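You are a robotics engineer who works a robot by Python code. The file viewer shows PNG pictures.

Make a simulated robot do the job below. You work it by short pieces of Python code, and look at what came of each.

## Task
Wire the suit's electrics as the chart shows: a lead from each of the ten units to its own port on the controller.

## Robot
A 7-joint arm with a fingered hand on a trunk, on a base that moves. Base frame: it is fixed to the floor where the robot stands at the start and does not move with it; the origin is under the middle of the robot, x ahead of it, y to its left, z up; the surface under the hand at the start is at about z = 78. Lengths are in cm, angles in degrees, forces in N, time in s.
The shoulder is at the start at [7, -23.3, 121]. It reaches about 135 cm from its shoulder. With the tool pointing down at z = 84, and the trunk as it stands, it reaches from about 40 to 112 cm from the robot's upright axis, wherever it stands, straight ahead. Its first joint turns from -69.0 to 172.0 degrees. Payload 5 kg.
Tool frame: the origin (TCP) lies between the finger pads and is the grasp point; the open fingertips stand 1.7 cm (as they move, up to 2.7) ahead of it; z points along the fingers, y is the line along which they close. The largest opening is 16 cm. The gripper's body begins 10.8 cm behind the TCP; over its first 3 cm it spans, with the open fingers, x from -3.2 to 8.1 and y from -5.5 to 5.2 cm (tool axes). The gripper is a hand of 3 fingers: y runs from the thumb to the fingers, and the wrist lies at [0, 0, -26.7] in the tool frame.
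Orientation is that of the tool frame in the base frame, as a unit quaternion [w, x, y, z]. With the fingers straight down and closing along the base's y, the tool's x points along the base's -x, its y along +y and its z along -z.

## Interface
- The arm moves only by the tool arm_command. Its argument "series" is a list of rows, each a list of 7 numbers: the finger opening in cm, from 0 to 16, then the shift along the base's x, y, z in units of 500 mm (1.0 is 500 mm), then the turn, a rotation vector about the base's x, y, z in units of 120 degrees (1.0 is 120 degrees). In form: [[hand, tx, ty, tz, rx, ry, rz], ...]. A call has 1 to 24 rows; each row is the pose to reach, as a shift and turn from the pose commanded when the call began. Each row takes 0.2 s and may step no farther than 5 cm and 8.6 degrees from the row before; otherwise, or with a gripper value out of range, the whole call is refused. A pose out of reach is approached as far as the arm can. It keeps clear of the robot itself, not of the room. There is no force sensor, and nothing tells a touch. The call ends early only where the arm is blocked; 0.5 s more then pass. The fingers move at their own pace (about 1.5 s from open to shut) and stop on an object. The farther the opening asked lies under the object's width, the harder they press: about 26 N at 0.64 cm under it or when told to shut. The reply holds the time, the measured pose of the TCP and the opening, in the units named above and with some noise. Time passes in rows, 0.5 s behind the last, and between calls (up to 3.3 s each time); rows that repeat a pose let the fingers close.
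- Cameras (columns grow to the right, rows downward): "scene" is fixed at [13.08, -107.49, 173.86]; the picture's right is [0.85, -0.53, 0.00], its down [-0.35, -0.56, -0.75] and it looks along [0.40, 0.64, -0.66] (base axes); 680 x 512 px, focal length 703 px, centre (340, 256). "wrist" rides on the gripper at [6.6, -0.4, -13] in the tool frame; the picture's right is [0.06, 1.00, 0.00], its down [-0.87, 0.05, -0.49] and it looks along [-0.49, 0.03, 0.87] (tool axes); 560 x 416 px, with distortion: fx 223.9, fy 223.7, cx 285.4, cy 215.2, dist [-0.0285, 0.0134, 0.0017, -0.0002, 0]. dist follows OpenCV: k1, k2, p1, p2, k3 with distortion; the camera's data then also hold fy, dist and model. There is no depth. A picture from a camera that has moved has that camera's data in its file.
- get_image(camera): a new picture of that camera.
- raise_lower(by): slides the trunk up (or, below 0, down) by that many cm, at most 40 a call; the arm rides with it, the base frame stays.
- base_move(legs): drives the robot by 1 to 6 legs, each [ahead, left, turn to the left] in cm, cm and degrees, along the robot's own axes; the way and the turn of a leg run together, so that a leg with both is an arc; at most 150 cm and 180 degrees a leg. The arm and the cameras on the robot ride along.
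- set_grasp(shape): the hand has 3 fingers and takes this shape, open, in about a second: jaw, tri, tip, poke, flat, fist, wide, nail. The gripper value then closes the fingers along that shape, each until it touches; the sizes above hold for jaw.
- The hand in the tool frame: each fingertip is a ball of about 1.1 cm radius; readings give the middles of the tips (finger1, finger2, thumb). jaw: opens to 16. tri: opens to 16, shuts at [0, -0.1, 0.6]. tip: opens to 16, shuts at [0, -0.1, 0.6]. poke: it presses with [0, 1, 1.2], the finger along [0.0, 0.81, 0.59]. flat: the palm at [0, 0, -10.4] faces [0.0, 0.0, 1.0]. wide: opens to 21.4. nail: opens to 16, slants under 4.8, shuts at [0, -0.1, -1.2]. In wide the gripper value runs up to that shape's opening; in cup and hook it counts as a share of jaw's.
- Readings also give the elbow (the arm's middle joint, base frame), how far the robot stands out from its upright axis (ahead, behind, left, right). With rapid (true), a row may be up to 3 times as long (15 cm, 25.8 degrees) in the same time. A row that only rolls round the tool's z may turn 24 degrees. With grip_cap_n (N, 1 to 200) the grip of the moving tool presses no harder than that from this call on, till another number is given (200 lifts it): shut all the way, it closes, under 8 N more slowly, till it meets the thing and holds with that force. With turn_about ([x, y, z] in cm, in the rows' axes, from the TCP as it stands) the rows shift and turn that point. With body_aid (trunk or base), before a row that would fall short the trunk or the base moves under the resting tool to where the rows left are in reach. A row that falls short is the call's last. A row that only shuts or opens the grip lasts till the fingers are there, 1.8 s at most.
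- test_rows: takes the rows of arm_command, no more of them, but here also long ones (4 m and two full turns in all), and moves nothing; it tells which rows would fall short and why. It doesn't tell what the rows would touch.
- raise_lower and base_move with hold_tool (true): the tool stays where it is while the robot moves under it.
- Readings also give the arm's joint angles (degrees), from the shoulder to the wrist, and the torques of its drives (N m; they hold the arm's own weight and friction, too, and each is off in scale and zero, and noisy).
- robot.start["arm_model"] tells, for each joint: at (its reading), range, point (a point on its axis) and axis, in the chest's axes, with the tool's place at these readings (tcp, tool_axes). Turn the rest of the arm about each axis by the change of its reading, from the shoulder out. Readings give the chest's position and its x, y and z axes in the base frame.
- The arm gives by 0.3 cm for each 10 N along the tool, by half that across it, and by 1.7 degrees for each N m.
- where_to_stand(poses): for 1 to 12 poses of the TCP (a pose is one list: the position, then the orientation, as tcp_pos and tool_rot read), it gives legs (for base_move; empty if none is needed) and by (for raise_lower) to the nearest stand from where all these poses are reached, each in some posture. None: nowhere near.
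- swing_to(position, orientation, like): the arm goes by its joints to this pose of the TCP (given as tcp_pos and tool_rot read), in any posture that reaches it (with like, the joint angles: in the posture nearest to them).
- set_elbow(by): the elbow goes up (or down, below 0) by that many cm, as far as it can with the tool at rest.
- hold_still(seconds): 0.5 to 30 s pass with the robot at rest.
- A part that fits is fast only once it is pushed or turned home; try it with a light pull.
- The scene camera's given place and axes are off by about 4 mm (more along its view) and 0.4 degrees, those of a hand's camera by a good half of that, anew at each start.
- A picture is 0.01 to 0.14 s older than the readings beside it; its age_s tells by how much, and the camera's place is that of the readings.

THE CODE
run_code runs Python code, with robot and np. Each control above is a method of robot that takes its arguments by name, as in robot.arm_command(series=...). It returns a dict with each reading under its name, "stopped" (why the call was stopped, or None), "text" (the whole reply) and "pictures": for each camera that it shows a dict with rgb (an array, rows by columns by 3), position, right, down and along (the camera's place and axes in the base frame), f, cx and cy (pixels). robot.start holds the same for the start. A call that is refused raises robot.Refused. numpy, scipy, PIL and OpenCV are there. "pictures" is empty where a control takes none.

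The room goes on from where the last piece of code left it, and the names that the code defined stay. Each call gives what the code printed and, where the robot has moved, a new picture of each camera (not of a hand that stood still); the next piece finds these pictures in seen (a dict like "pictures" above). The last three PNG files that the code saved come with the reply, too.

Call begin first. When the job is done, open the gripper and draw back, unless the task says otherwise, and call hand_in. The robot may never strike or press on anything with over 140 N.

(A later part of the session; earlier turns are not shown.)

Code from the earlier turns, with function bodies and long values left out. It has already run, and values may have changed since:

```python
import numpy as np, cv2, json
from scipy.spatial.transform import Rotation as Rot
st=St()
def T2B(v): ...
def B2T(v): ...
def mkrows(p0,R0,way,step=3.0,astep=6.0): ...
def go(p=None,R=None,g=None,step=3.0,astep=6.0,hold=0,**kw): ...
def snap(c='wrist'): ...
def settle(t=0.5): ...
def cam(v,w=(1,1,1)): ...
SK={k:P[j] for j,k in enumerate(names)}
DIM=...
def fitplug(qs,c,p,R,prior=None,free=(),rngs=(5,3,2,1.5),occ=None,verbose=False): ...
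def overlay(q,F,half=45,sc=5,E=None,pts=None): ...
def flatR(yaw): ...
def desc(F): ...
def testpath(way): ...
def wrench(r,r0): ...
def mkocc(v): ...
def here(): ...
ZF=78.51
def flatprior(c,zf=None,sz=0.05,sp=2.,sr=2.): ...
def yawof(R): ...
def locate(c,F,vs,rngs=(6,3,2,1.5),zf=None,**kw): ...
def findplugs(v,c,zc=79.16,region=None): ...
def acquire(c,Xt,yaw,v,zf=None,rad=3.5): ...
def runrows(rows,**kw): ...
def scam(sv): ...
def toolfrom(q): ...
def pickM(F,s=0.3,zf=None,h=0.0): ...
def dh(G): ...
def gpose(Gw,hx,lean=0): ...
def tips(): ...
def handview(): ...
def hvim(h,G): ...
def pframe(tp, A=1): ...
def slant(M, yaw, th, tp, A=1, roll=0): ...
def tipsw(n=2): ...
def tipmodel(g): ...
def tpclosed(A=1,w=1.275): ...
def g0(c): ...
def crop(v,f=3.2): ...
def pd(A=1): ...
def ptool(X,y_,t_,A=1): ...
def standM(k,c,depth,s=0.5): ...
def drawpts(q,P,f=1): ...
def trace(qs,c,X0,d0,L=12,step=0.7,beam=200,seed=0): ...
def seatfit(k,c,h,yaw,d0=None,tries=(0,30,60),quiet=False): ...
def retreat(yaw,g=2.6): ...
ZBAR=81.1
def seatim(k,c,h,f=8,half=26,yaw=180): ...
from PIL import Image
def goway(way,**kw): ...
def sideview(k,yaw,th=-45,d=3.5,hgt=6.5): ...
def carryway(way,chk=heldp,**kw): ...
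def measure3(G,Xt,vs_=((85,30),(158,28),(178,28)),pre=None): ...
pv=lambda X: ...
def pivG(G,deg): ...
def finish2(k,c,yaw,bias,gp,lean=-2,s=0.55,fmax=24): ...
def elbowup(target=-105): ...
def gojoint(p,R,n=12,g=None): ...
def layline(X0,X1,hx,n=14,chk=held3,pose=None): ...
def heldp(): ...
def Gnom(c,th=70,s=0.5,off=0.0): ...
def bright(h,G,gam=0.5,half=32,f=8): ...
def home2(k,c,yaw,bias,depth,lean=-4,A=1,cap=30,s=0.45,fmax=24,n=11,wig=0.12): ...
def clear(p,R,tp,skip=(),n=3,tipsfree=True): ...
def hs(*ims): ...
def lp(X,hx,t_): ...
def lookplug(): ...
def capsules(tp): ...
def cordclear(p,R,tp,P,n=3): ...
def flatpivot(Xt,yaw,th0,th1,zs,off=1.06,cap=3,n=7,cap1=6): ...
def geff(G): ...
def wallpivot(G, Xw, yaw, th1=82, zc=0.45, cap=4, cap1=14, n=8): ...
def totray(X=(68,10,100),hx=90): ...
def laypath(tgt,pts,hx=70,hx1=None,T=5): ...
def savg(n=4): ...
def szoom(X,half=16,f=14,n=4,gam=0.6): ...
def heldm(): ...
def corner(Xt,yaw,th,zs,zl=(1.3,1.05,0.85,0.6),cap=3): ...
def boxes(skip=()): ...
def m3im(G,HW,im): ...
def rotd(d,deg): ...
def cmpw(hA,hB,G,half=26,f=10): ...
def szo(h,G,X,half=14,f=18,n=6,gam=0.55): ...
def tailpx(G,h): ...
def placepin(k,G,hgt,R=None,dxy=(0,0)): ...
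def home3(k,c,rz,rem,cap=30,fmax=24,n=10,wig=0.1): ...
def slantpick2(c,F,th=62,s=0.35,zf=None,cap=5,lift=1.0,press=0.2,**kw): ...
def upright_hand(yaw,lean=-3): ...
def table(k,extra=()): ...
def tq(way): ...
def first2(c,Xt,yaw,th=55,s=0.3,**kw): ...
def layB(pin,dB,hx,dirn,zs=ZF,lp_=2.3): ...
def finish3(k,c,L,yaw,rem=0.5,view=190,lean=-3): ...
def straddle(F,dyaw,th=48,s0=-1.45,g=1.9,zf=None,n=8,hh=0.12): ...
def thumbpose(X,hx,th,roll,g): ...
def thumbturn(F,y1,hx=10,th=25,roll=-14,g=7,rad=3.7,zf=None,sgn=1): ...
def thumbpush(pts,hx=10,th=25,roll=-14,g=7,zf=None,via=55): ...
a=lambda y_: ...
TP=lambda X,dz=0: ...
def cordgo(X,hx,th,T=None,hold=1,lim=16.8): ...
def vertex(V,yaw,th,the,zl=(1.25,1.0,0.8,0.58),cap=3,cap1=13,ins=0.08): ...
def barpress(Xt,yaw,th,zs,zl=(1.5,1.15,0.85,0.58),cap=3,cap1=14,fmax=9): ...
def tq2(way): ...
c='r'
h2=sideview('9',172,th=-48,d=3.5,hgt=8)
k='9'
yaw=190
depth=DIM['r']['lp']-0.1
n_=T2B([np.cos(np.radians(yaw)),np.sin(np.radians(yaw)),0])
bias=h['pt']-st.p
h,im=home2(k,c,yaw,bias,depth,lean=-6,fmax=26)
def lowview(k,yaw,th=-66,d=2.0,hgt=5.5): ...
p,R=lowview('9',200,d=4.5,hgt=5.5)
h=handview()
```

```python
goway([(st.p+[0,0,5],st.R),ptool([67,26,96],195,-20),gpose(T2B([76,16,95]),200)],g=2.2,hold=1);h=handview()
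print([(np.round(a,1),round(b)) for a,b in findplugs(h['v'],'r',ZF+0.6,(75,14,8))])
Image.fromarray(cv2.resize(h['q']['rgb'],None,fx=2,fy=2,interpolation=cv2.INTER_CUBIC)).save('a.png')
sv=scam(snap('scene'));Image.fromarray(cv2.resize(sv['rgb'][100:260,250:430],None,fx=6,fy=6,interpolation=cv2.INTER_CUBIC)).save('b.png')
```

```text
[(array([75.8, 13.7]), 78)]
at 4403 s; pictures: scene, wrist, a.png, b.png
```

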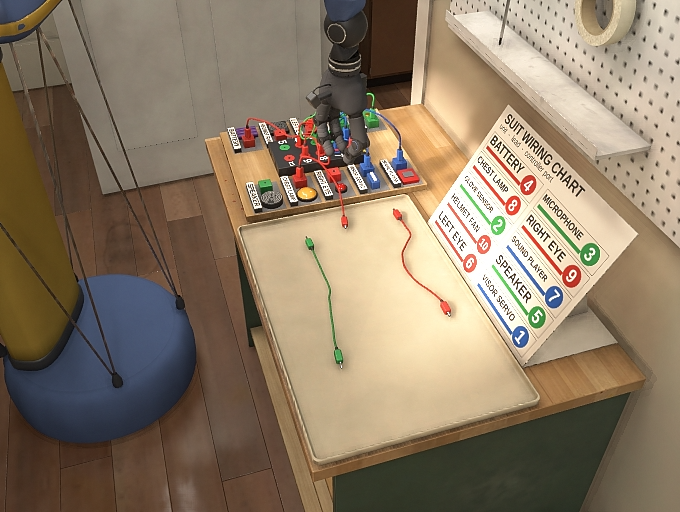

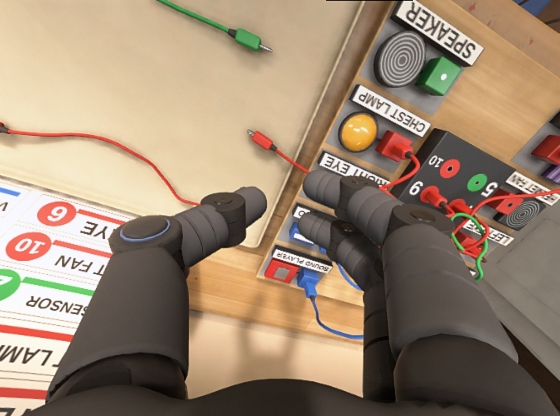

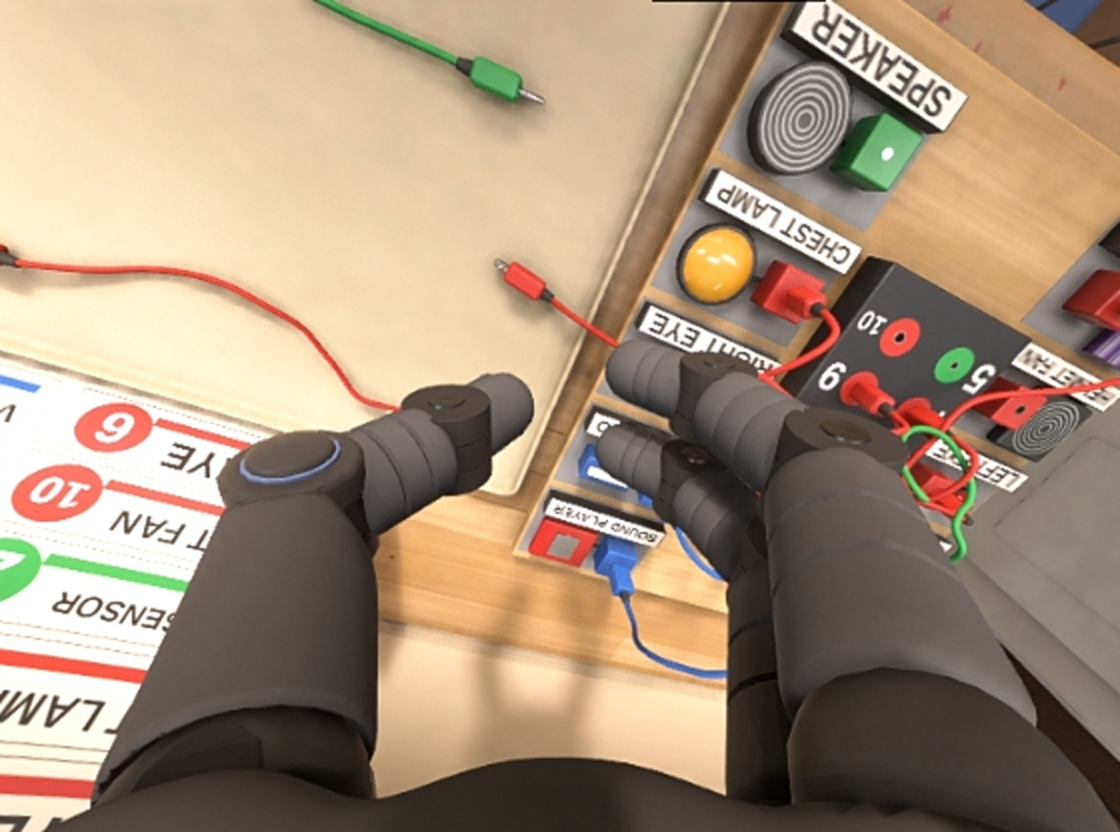

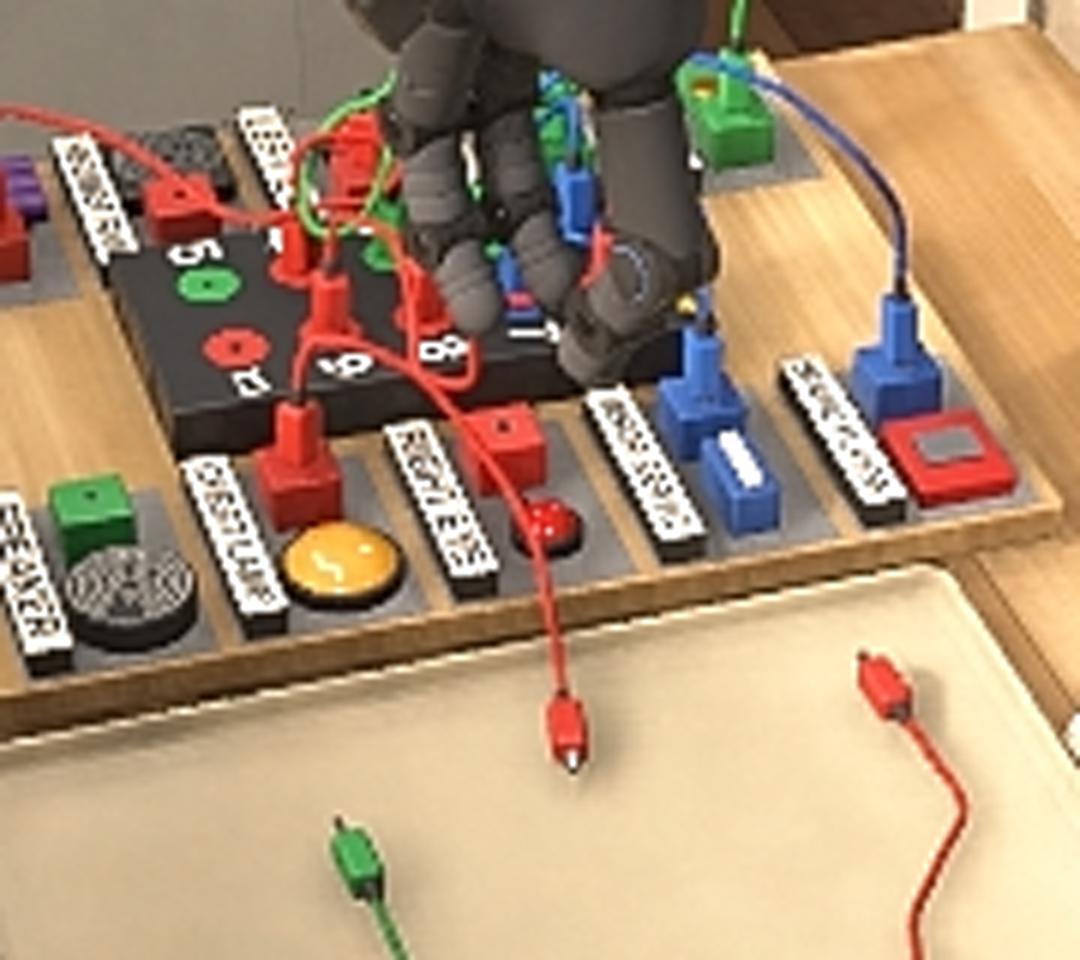

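```python
q1=h['q'];F=fitplug([q1,sv],c,T2B([75.8,13.7,79.2]),flatR(258),rngs=(4,3,2,1.5),occ=[mkocc(h['v']),None]);print(desc(F))
im1=np.hstack([overlay(q1,F,24,8),overlay(sv,F,16,12)])
goway([gpose(T2B([70,18,96]),235)],hold=1);h2=handview();q2=h2['q']
F=fitplug([q1,q2,sv],c,F['p'],F['R'],rngs=(3,2,1.5),occ=[mkocc(h['v']),mkocc(h2['v']),None]);print(desc(F))
Image.fromarray(np.hstack([im1,overlay(q2,F,24,8)])).save('a.png')
Image.fromarray(cv2.resize(q2['rgb'],None,fx=2,fy=2,interpolation=cv2.INTER_CUBIC)).save('b.png')
```

```text
c [75.807 13.653 79.182] yaw -100.2 pitch -1.9 roll -1.0 n [73, 50] mad 0.06
c [75.844 13.713 78.92 ] yaw -99.2 pitch -7.2 roll -2.4 n [74, 84, 45] mad 0.16
at 4405 s; pictures: scene, wrist, a.png, b.png
```

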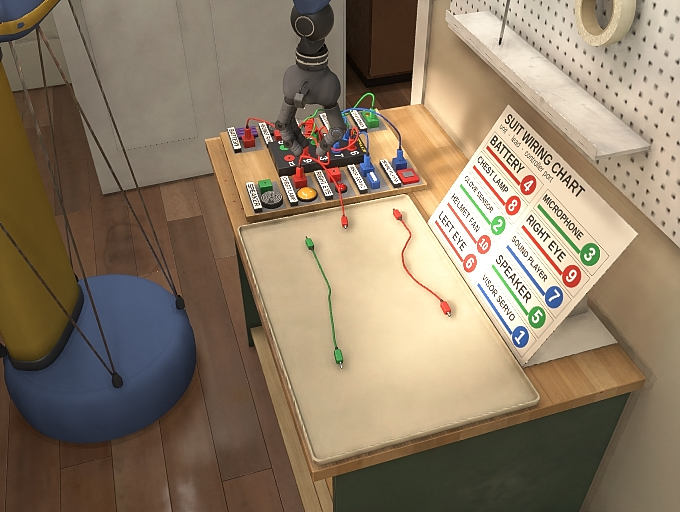

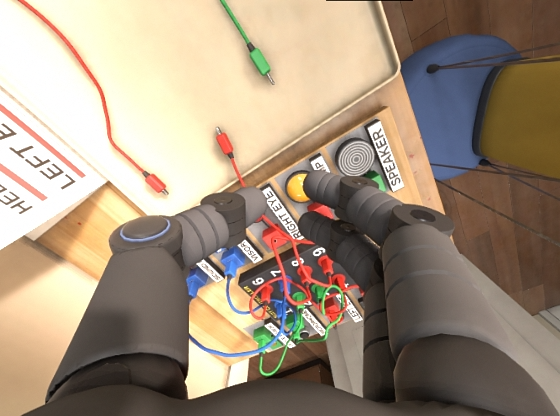

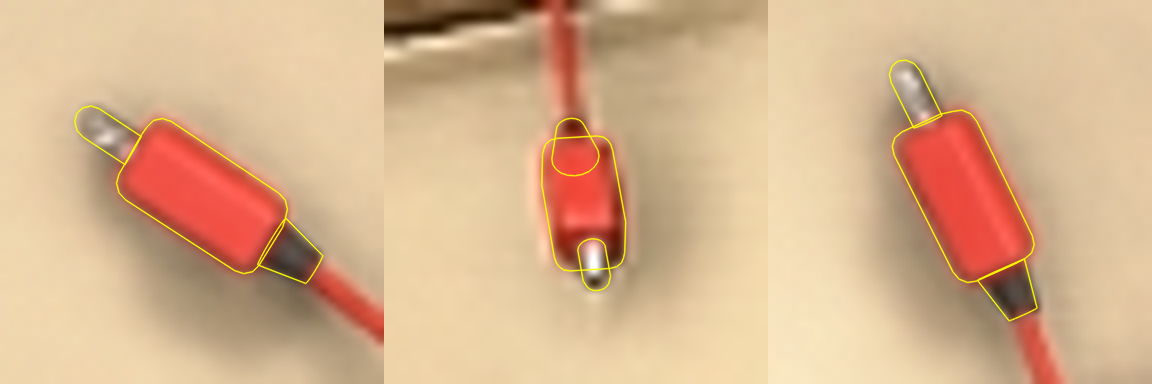

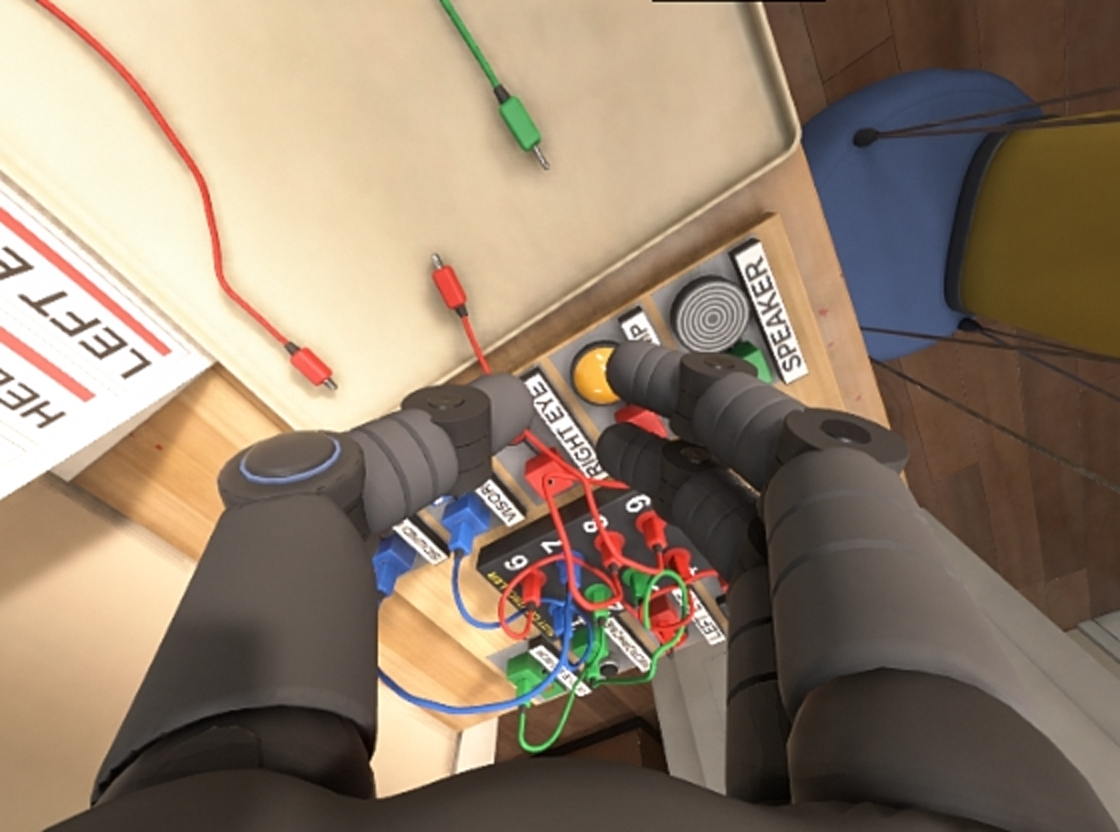

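```python
F=locate(c,F,[h['v']],rngs=(3,2,1.5))
tail=F['p']-F['R'][:,2]*2.05
P9=trace([q1,q2,sv],'r',tail,T2B([0.15,0.8,0.55]),L=26,beam=300);print(np.round([B2T(p_) for p_ in P9[::2]],1))
Pc=trace([q1,q2,sv],'r',SK['chest']+[0,0,3.4],T2B([0.2,0,1]),L=26,beam=300);print(np.round([B2T(p_) for p_ in Pc[::2]],1))
Image.fromarray(np.hstack([drawpts(q2,np.vstack([P9,Pc]),3)[400:1000,600:1200],drawpts(sv,np.vstack([P9,Pc]),5)[570:1170,1350:1950]])).save('a.png')
for th in (35,40,45,50):
    tp=tipmodel(1.6);p,R=slant(pickM(F,0.3),yawof(F['R']),th,tp);print(th,clear(p,R,tp),cordclear(p,R,tp,P9[6:],2),cordclear(p,R,tp,Pc,1),testpath([(p,R)]))
    tp=tpclosed();p,R=slant(T2B([74.55,22.3,81.7]),268,th,tp);print('   bar',clear(p,R,tp),cordclear(p,R,tp,Pc,2),testpath([(p,R)]))
```

```text
c [75.74  13.668 79.145] yaw -100.7 pitch -0.6 roll -0.2 n [79] mad 0.05
[[76.2 15.4 79. ]
 [76.5 16.7 79.2]
 [76.7 18.  79.8]
 [76.8 19.2 80.5]
 [76.8 20.2 81.4]
 [76.9 21.3 82.4]
 [76.7 22.3 83.3]
 [76.4 23.4 84.1]
 [75.6 24.4 84.7]
 [75.1 25.4 85.5]
 [74.5 26.4 86.3]
 [73.6 27.3 86.9]
 [72.4 28.  87.2]
 [71.1 28.4 87.3]
 [69.9 28.3 86.7]
 [69.2 27.8 85.6]
 [69.  27.1 84.4]
 [69.2 26.4 83.3]
 [69.8 25.6 82.3]]
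[[69.4 28.7 85.4]
 [70.3 28.9 86.4]
 [71.6 28.8 87. ]
 [72.8 28.1 86.8]
 [73.9 27.4 86.3]
 [74.7 26.5 85.6]
 [75.4 25.6 84.8]
 [75.9 24.6 84. ]
 [76.4 23.6 83.2]
 [77.2 22.6 82.6]
 [78.1 21.6 82.1]
 [78.9 20.5 81.7]
 [79.7 19.5 81.2]
 [80.6 18.5 81. ]
 [81.9 17.9 81. ]
 [83.3 17.8 81.2]
 [84.6 17.9 81.3]
 [86.  17.8 81.5]
 [87.4 17.6 81.7]]
35 [(0.91, 'thj', 'tray'), (1.06, 'thmid', 'tray'), (1.46, 'thmid', 'rimL')] [(3.76, 'thj', 0, 0.3), (3.9, 'thmid', 0, 0.7)] [(0.69, 'thprox', 29, 2.3)] True
   bar [(-0.25, 'thtip', 'bar74'), (-0.18, 'f2tip', 'bar74'), (0.16, 'f2tip', 'lamp')] [(-0.66, 'thtip', 18, -0.4), (-0.21, 'thj', 17, -0.1)] True
40 [(0.77, 'thj', 'tray'), (0.92, 'thmid', 'tray'), (1.15, 'thmid', 'rimL')] [(3.13, 'palm', 13, 5.6), (3.69, 'thj', 0, 0.2)] [(0.23, 'thprox', 29, 1.9)] True
   bar [(-0.25, 'thtip', 'bar74'), (-0.18, 'f2tip', 'bar74'), (0.15, 'f2tip', 'lamp')] [(-0.59, 'thtip', 18, -0.4), (-0.14, 'thj', 17, -0.3)] True
45 [(0.62, 'thj', 'tray'), (0.77, 'thmid', 'tray'), (0.82, 'thmid', 'rimL')] [(2.05, 'palm', 13, 5.0), (3.0, 'f2prox', 11, 2.6)] [(-0.23, 'thprox', 29, 1.4)] True
   bar [(-0.25, 'thtip', 'bar74'), (-0.18, 'f2tip', 'bar74'), (0.14, 'f2tip', 'lamp')] [(-0.51, 'thtip', 18, -0.5), (-0.05, 'thj', 17, -0.4)] True
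50 [(0.47, 'thj', 'tray'), (0.47, 'thmid', 'rimL'), (0.62, 'thmid', 'tray')] [(1.0, 'palm', 13, 4.1), (2.12, 'f2prox', 11, 1.9)] [(-0.66, 'thprox', 29, 1.0)] True
   bar [(-0.25, 'thtip', 'bar74'), (-0.18, 'f2tip', 'bar74'), (0.13, 'f2tip', 'lamp')] [(-0.44, 'thtip', 18, -0.6), (0.03, 'f2prox', 4, 1.3)] True
at 4405 s; pictures: scene, wrist, a.png
```

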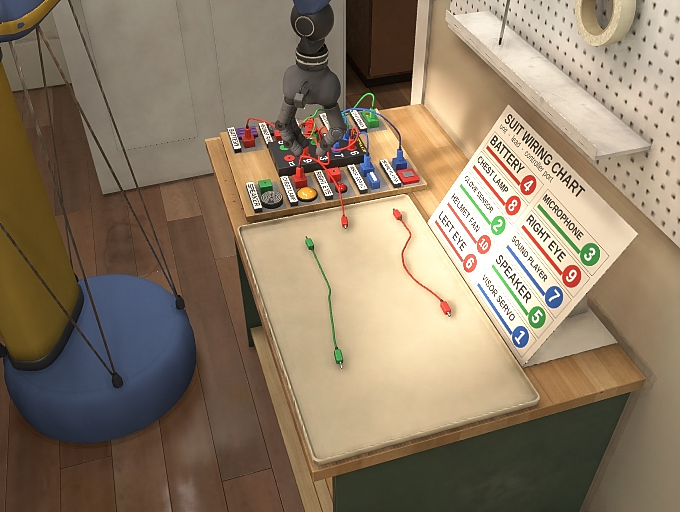

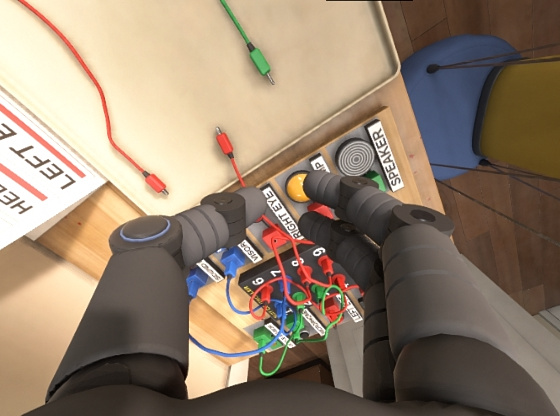

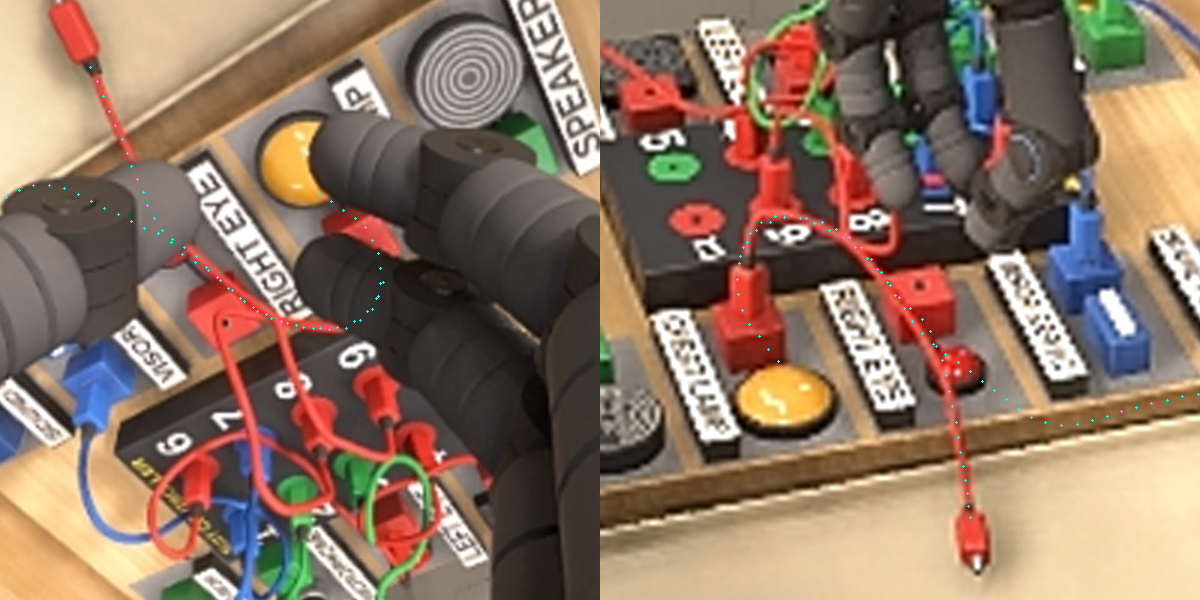

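```python
tp=tipmodel(1.6);M=pickM(F,0.3);yw=259.5
goway([slant(M+[0,0,11],250,10,tp),slant(M+[0,0,7],yw,30,tp),slant(M+[0,0,4],yw,43,tp)],g=1.6)
G,im=slantpick2(c,F,th=43,s=0.3,cap=6,press=0.15);Image.fromarray(im).save('b.png')
```

```text
c [75.782 13.769 79.144] yaw -100.8 pitch 0.0 roll -0.1 n [93] mad 0.05
c [75.815 13.782 79.133] yaw -100.7 pitch -0.7 roll 0.3 n [101] mad 0.07
F [ 0.2 -1.2  8.6] h [2.76 1.14 1.25] [[1.49, 1.05, 0.44], [-1.51, 1.7, 0.7], [0.03, -1.03, 0.28]] 3.16
[[1.5, 1.07, 0.53], [-1.48, 1.44, 0.57], [0.03, -1.41, 0.52]] 3.23 th_eff 43 yaw -4 s 0.27 off -0.44
at 4421 s; pictures: scene, wrist, b.png
```

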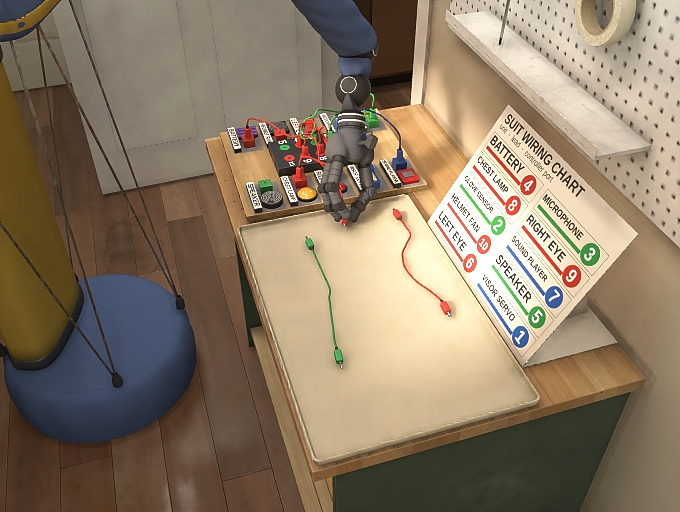

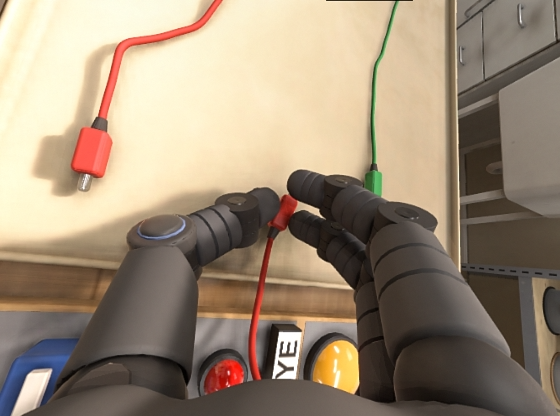

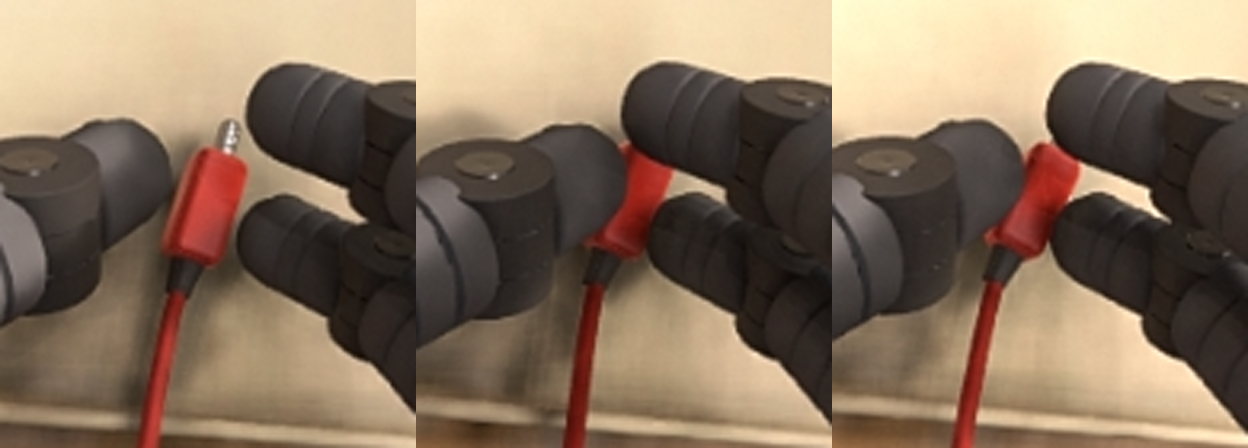

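```python
carryway([ptool([75.6,15,83.2],262,43),ptool([74.6,22.25,84.0],270,43)],step=1.0,astep=4)
im=barpress([74.6,22.25],270,43,ZBAR);Image.fromarray(im).save('a.png')
```

```text
Traceback (most recent call last):
  File "code532", line 1, in <module>
    carryway([ptool([75.6,15,83.2],262,43),ptool([74.6,22.25,84.0],270,43)],step=1.0,astep=4)
    ~~~~~~~~^^^^^^^^^^^^^^^^^^^^^^^^^^^^^^^^^^^^^^^^^^^^^^^^^^^^^^^^^^^^^^^^^^^^^^^^^^^^^^^^^
  File "code330", line 3, in carryway
    assert testpath([w_]);carry2(*w_,chk=chk,**kw)
                          ~~~~~~^^^^^^^^^^^^^^^^^^
  File "code127", line 8, in carry2
    if not chk(): raise RuntimeError('lost the plug at %s %s'%(B2T(st.p),tips()))
                  ^^^^^^^^^^^^^^^^^^^^^^^^^^^^^^^^^^^^^^^^^^^^^^^^^^^^^^^^^^^^^^^
RuntimeError: lost the plug at [75.107 21.221 84.737] [[1.48, 0.92, 0.66], [-1.44, 0.86, 0.63], [-0.01, -0.81, 0.44]]
at 4423 s; pictures: scene, wrist
```

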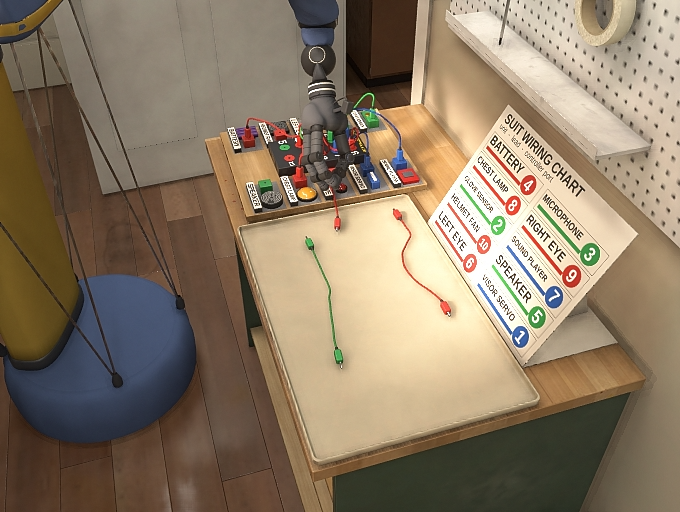

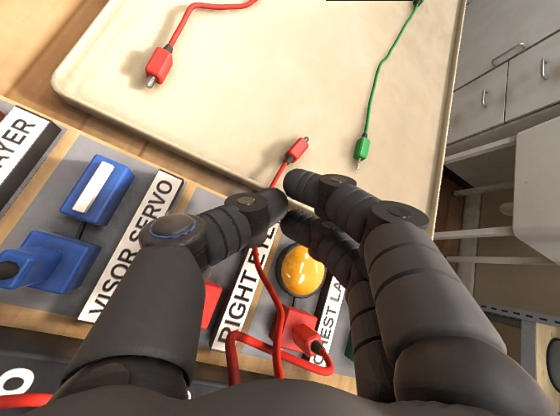

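```python
go(g=1.6,hold=2);goway([ptool([75,16,88],262,30)],hold=1);h=handview();sv=scam(snap('scene'))
cand=findplugs(h['v'],'r',ZF+0.6,(74,13,6));print([(np.round(a,1),round(b)) for a,b in cand])
F=acquire(c,cand[0][0],265,h['v'])
Image.fromarray(cv2.resize(sv['rgb'][100:260,250:430],None,fx=6,fy=6,interpolation=cv2.INTER_CUBIC)).save('b.png')
```

```text
[(array([73.9, 13.3]), 74)]
c [73.966 13.366 79.138] yaw -107.1 pitch -0.3 roll -2.1 n [68] mad 0.06
at 4427 s; pictures: scene, wrist, b.png
```

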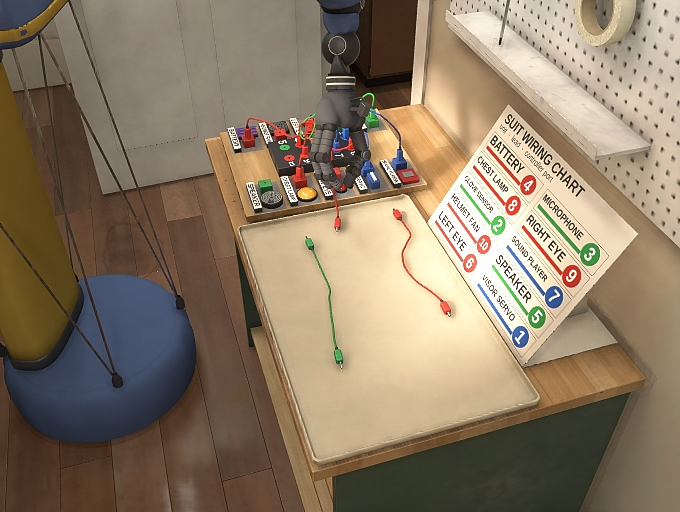

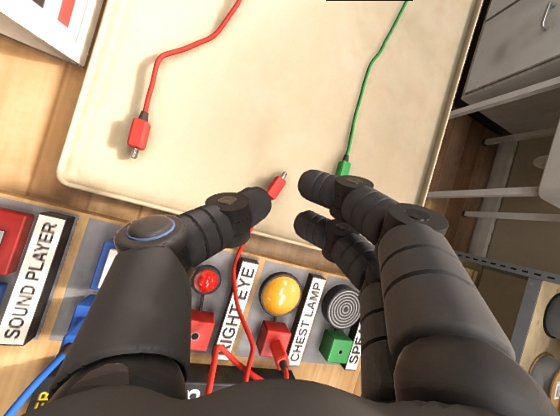

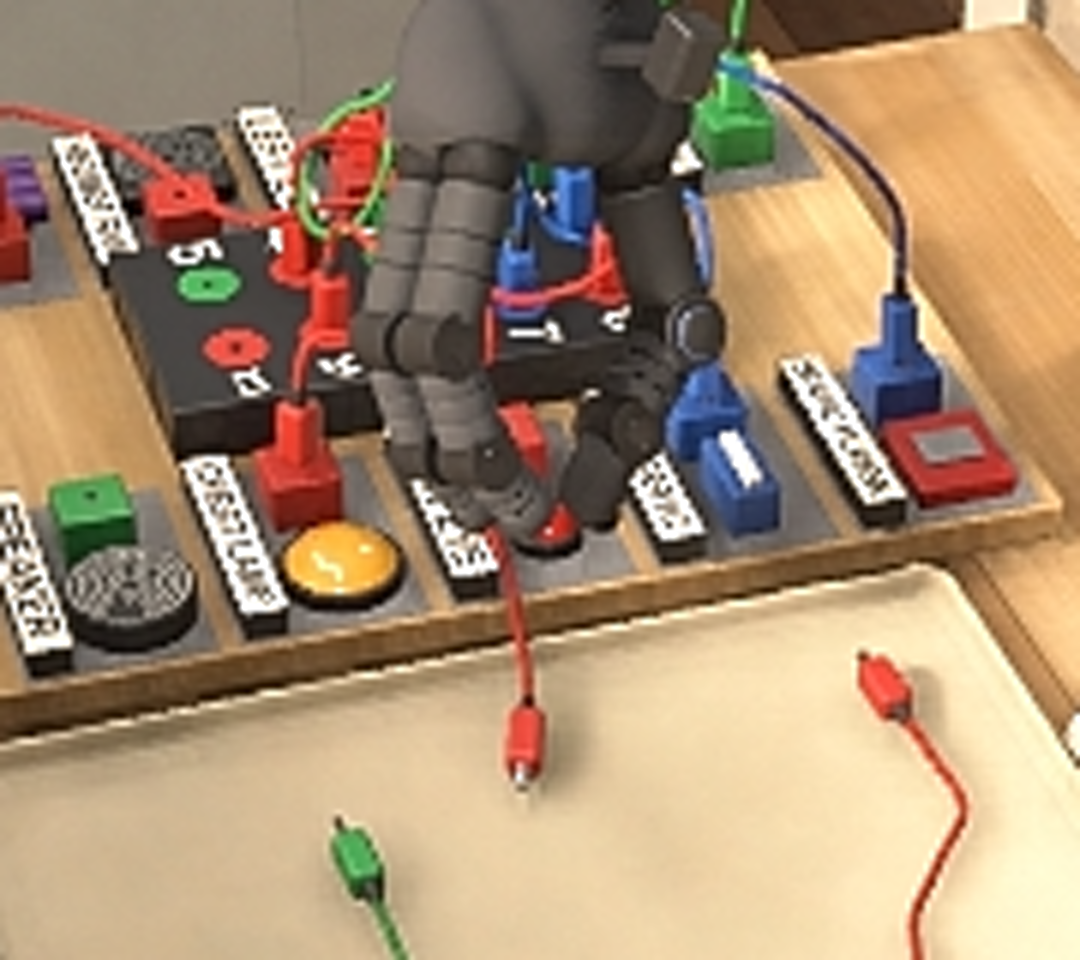

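```python
def hover(c,F,th,s=0.3,zf=None,cap=6,**kw):
    ga=g0(c)+0.65;b=np.zeros(3)
    for z,stp in ((2.0,1.2),(0.8,0.6),(0.45,0.4)):
        tp=np.array(tips()) if z<2 else tipmodel(ga)
        p,R=slant(pickM(F,s,zf),yawof(F['R']),th,tp);go(p-b+[0,0,z],R,g=ga,hold=2,step=stp,grip_cap_n=cap);v=here()
        F=locate(c,F,[v],rngs=(5,3,2,1.5),zf=zf,**kw);assert F['n'][0]>40 and F['mad']<0.25
        pt,Rt=toolfrom(cam(v));b=pt-st.p;Mt,C=pframe(np.array(tips()));e=pt+Rt@Mt-pickM(F,s,zf);FR=flatR(yawof(F['R']))
        print('bias',B2T(b).round(2),'lat %.2f along %.2f up %.2f'%(e@FR[:,0],e@FR[:,2],e[2]),'rot',np.degrees(Rot.from_matrix(Rt@st.R.T).as_rotvec()).round(1),tips());b[2]=0
    return F,b,v
F,b,v=hover(c,F,46);Image.fromarray(crop(v)).save('a.png')
```

```text
c [74.062 13.34  79.148] yaw -108.0 pitch -0.8 roll 0.7 n [86] mad 0.06
bias [-0.03 -0.11  0.1 ] lat -0.03 along 0.17 up 2.05 rot [ 0.2 -0.2  0. ] [[1.52, 1.94, 0.64], [-1.4, 1.82, 0.7], [-0.04, -1.98, 0.47]]
c [74.099 13.367 79.146] yaw -107.7 pitch -1.0 roll 1.0 n [94] mad 0.08
bias [ 0.09 -0.16  0.01] lat 0.10 along 0.05 up 0.81 rot [ 0.1  0.1 -0.1] [[1.52, 1.94, 0.64], [-1.4, 1.82, 0.7], [-0.04, -1.98, 0.47]]
c [74.095 13.367 79.144] yaw -107.7 pitch -1.1 roll 1.2 n [87] mad 0.08
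bias [ 0.06 -0.13  0.05] lat -0.04 along -0.03 up 0.50 rot [0.1 0.1 0.1] [[1.52, 1.94, 0.64], [-1.4, 1.82, 0.7], [-0.04, -1.98, 0.47]]
at 4432 s; pictures: scene, wrist, a.png
```

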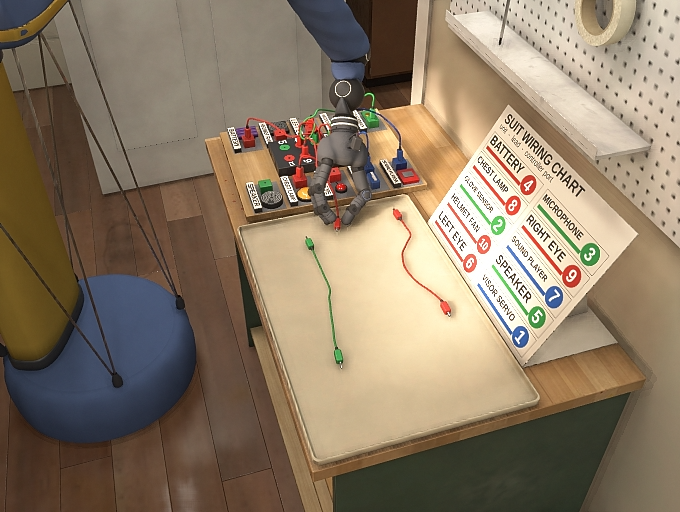

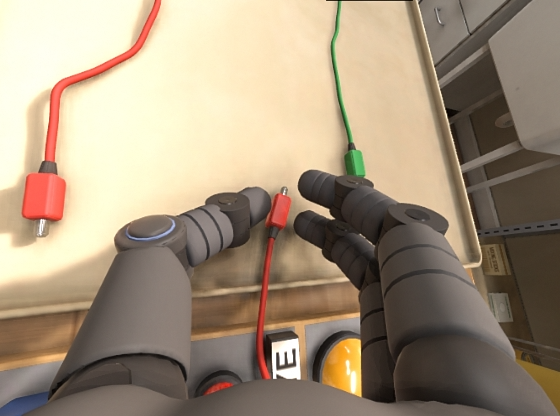

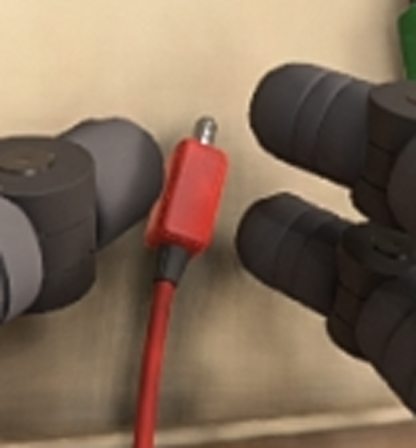

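```python
def closeon(c,F,b,th,s=0.3,zf=None,press=0.15,lift=1.0):
    w=DIM[c]['w'];ga=g0(c)+0.65;gb=g0(c)+0.15;r0=st.last
    M=pickM(F,s,zf)-b;yw=yawof(F['R']);p,R=slant(M,yw,th,tipmodel(ga));go(p+[0,0,0.04],R,step=0.3);L=[here()]
    p,R=slant(M,yw,th,tipmodel(gb));go(p-[0,0,press*0.4],R,g=gb,hold=2)
    p,R=slant(M,yw,th,tpclosed(1,w));go(p-[0,0,press*0.8],R,g=0,hold=2)
    p,R=slant(M,yw,th,tips());go(p-[0,0,press],R,hold=1);print('F',wrench(settle(),r0).round(1),'h',(tipsw(1)[:,2]-(zf or ZF)).round(2),tips(),'%.2f'%pd());L.append(here())
    pt,Rt=toolfrom(cam(L[-1]));G={'c':c,'p':Rt.T@(F['p']-pt),'R':Rt.T@F['R'],'n':0,'mad':0}
    go(st.p+[0,0,lift+press],step=0.5);L.append(here());print(tips(),'%.2f'%pd(),geff(G))
    return G,np.hstack([crop(v) for v in L])
G,im=closeon(c,F,b,46);Image.fromarray(im).save('b.png')
```

```text
F [1.7 1.2 9.7] h [3.07 1.17 1.2 ] [[1.58, 1.21, 0.39], [-1.58, 1.42, 0.53], [0.04, -1.29, 0.32]] 3.16
[[1.48, 1.28, 0.49], [-1.52, 1.44, 0.64], [0.0, -1.46, 0.36]] 3.29 th_eff 47 yaw 2 s 0.40 off -0.47
at 4438 s; pictures: scene, wrist, b.png
```

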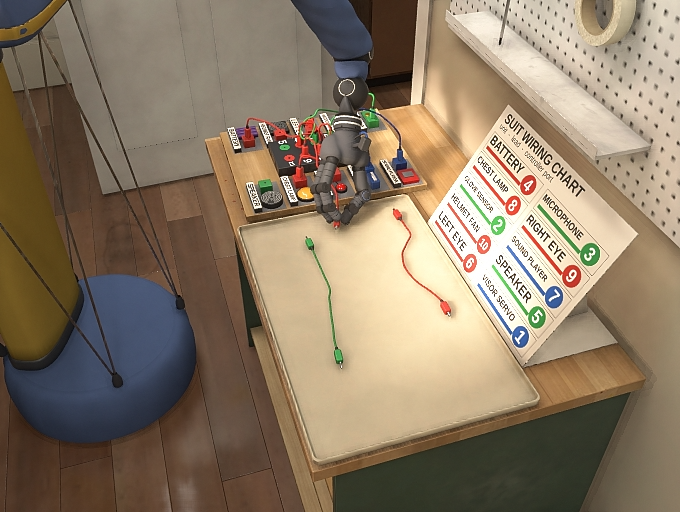

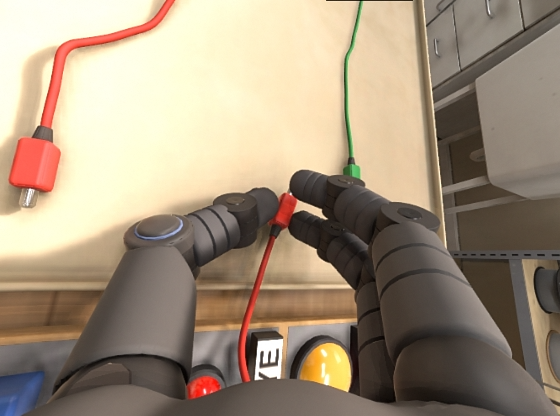

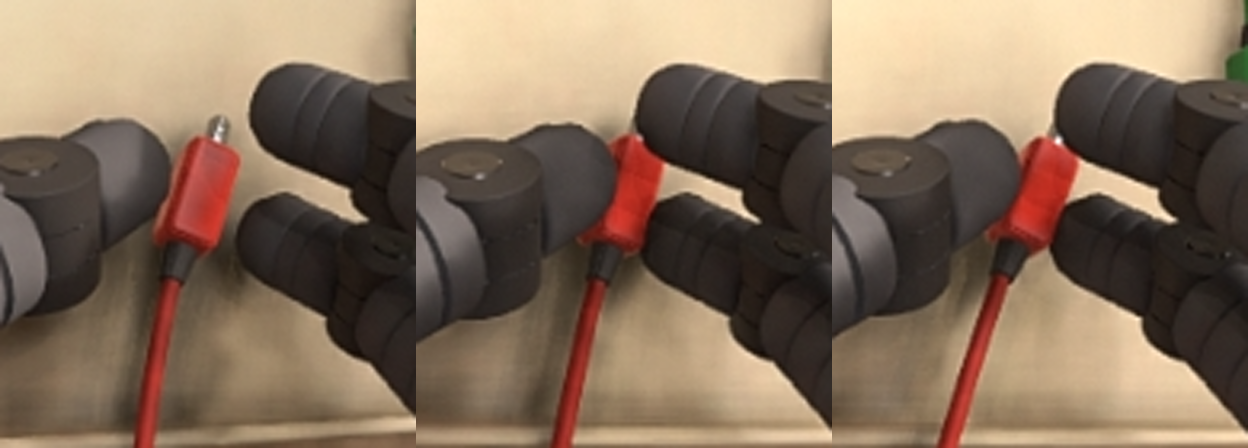

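```python
def quickbar(way,Xt,yaw,th,zs,b,zl=(1.15,0.85,0.6),cap=3,step=1.3,fmax=9):
    tpn=np.array(tips());P=lambda z: slant(T2B([Xt[0],Xt[1],zs+z]),yaw,th,tpn)
    W=[(p-b,R,0) for p,R in way]+[(P(1.9)[0]-b,P(0)[1],0)];assert testpath([w[:2] for w in W]);r0=st.last
    rows=mkrows(st.p,st.R,W,step,5);rows+=mkrows(W[-1][0],W[-1][1],[(P(zl[0])[0]-b,P(0)[1],0)],0.4,5);runrows(rows);L=[crop(here())];print(tips(),'%.2f'%pd());r0=st.last
    if not heldp(): return hs(*L)
    for z in zl[1:]:
        go(P(z)[0]-b,step=0.25,hold=1,grip_cap_n=cap);L.append(crop(here()));F_=wrench(st.last,r0);print(z,F_.round(1),tips(),'%.2f'%pd())
        if F_[2]>fmax: break
    h=handview();T_=h['pt']+np.array(tips())@h['Rt'].T;print('tips h',(T_[:,2]-zs).round(2),B2T((T_[1]+T_[2])/2).round(2))
    return hs(*L)
print(tips(),pd())
im=quickbar([ptool([74.3,15.5,82.6],256,46),ptool([74.6,19,83.1],264,45)],[74.6,22.25],268,44,ZBAR,b);Image.fromarray(im).save('a.png')
```

```text
[[1.48, 1.28, 0.49], [-1.52, 1.44, 0.64], [0.0, -1.46, 0.36]] 3.286152765773375
[[1.48, 1.28, 0.49], [-1.56, 1.38, 0.41], [0.0, -1.46, 0.36]] 3.24
0.85 [1.5 0.1 0.2] [[1.48, 1.28, 0.49], [-1.56, 1.38, 0.41], [0.0, -1.46, 0.36]] 3.24
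0.6 [1.6 0.4 1.3] [[1.48, 1.28, 0.49], [-1.56, 1.38, 0.41], [0.0, -1.46, 0.36]] 3.24
tips h [2.45 0.76 0.64] [74.64 22.38 81.8 ]
at 4445 s; pictures: scene, wrist, a.png
```

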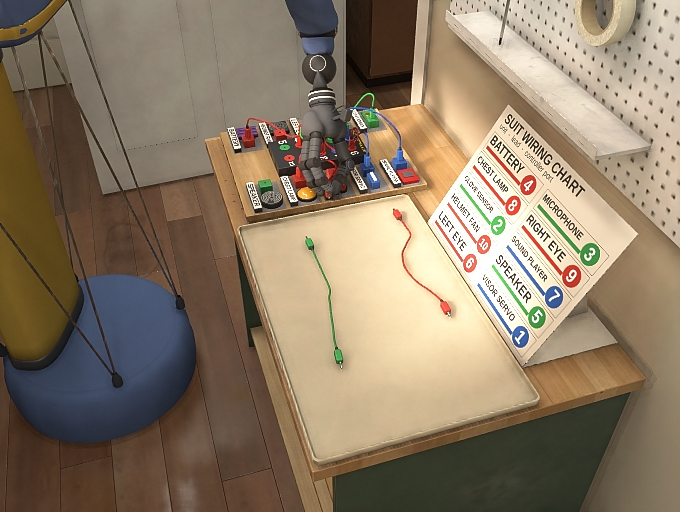

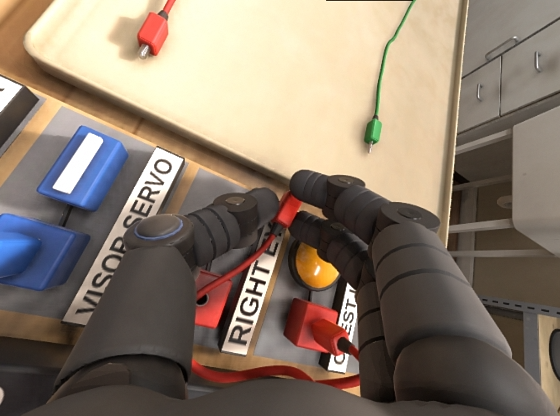

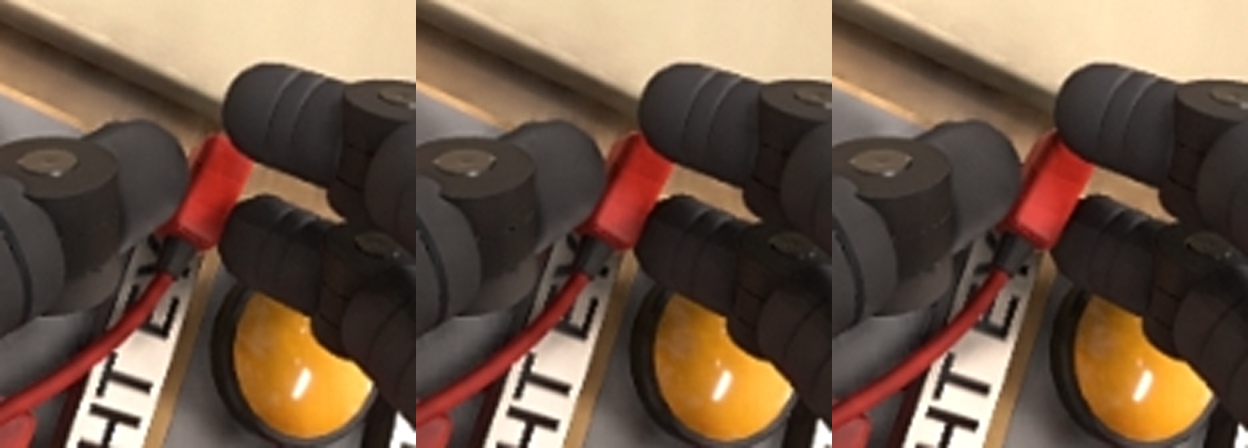

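```python
tpn=np.array(tips());r0=st.last
p,R=slant(T2B([74.6,22.25,ZBAR+0.48]),268,47,tpn);go(p-b,R,step=0.2,astep=1.5,hold=2);h=handview();T_=h['pt']+np.array(tips())@h['Rt'].T
print(wrench(st.last,r0).round(1),'tips h',(T_[:,2]-ZBAR).round(2),pd())
q=dict(h['q']);q.pop('f32',None);a=flatR(270)[:,2]
F=fitplug([q,scam(snap('scene'))],c,T2B([74.64,22.3,ZBAR+0.64])+a*0.4,flatR(268),prior=flatprior(c,ZBAR,sz=0.03,sp=3,sr=3),rngs=(5,3,2,1.5),occ=[mkocc(h['v']),None]);print(desc(F))
G=dict(F);G['p']=h['Rt'].T@(F['p']-h['pt']);G['R']=h['Rt'].T@F['R'];print(geff(G));im=overlay(q,F,32,6)
go(st.p+[0,0,0.03],hold=5,grip_cap_n=13);go(st.p+T2B([0,-1.5,2.3]),step=0.7);print(tips(),'%.2f'%pd())
Image.fromarray(np.hstack([im,cv2.resize(crop(here()),(384,384))])).save('a.png')
```

```text
[-0.3  0.8  4.9] tips h [2.46 0.62 0.55] 3.2347333738656108
c [74.423 21.76  81.734] yaw -93.2 pitch -0.3 roll 0.5 n [31, 27] mad 0.22
th_eff 47 yaw 1 s 0.58 off 0.05
[[1.44, 0.81, 0.32], [-1.54, 1.54, 0.59], [-0.03, -1.19, 0.36]] 3.13
at 4454 s; pictures: scene, wrist, a.png
```

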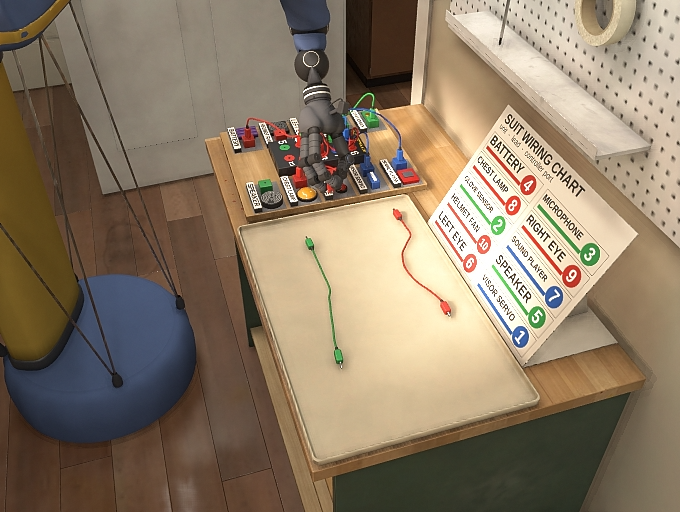

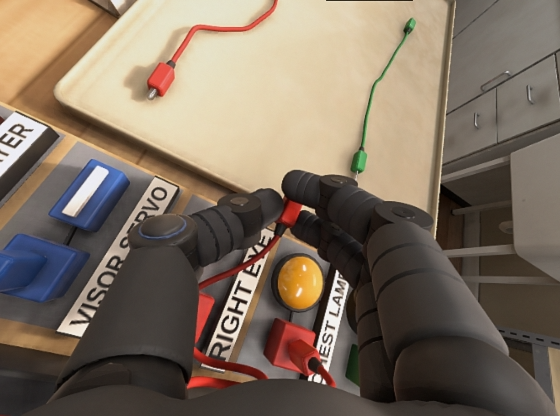

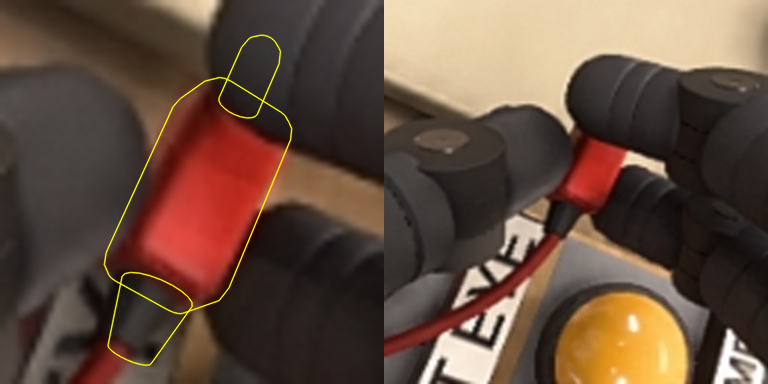

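```python
carryway([ptool([75,17,85],255,20),ptool([76,17,85.5],215,0),ptool([78,19,85.5],180,0)],step=1.3,astep=5)
h=handview();Image.fromarray(hvim(h,G)).save('b.png');print(tips())
```

```text
[[1.53, 0.9, 0.51], [-1.5, 1.48, 0.72], [-0.03, -1.27, 0.4]]
at 4461 s; pictures: scene, wrist, b.png
```

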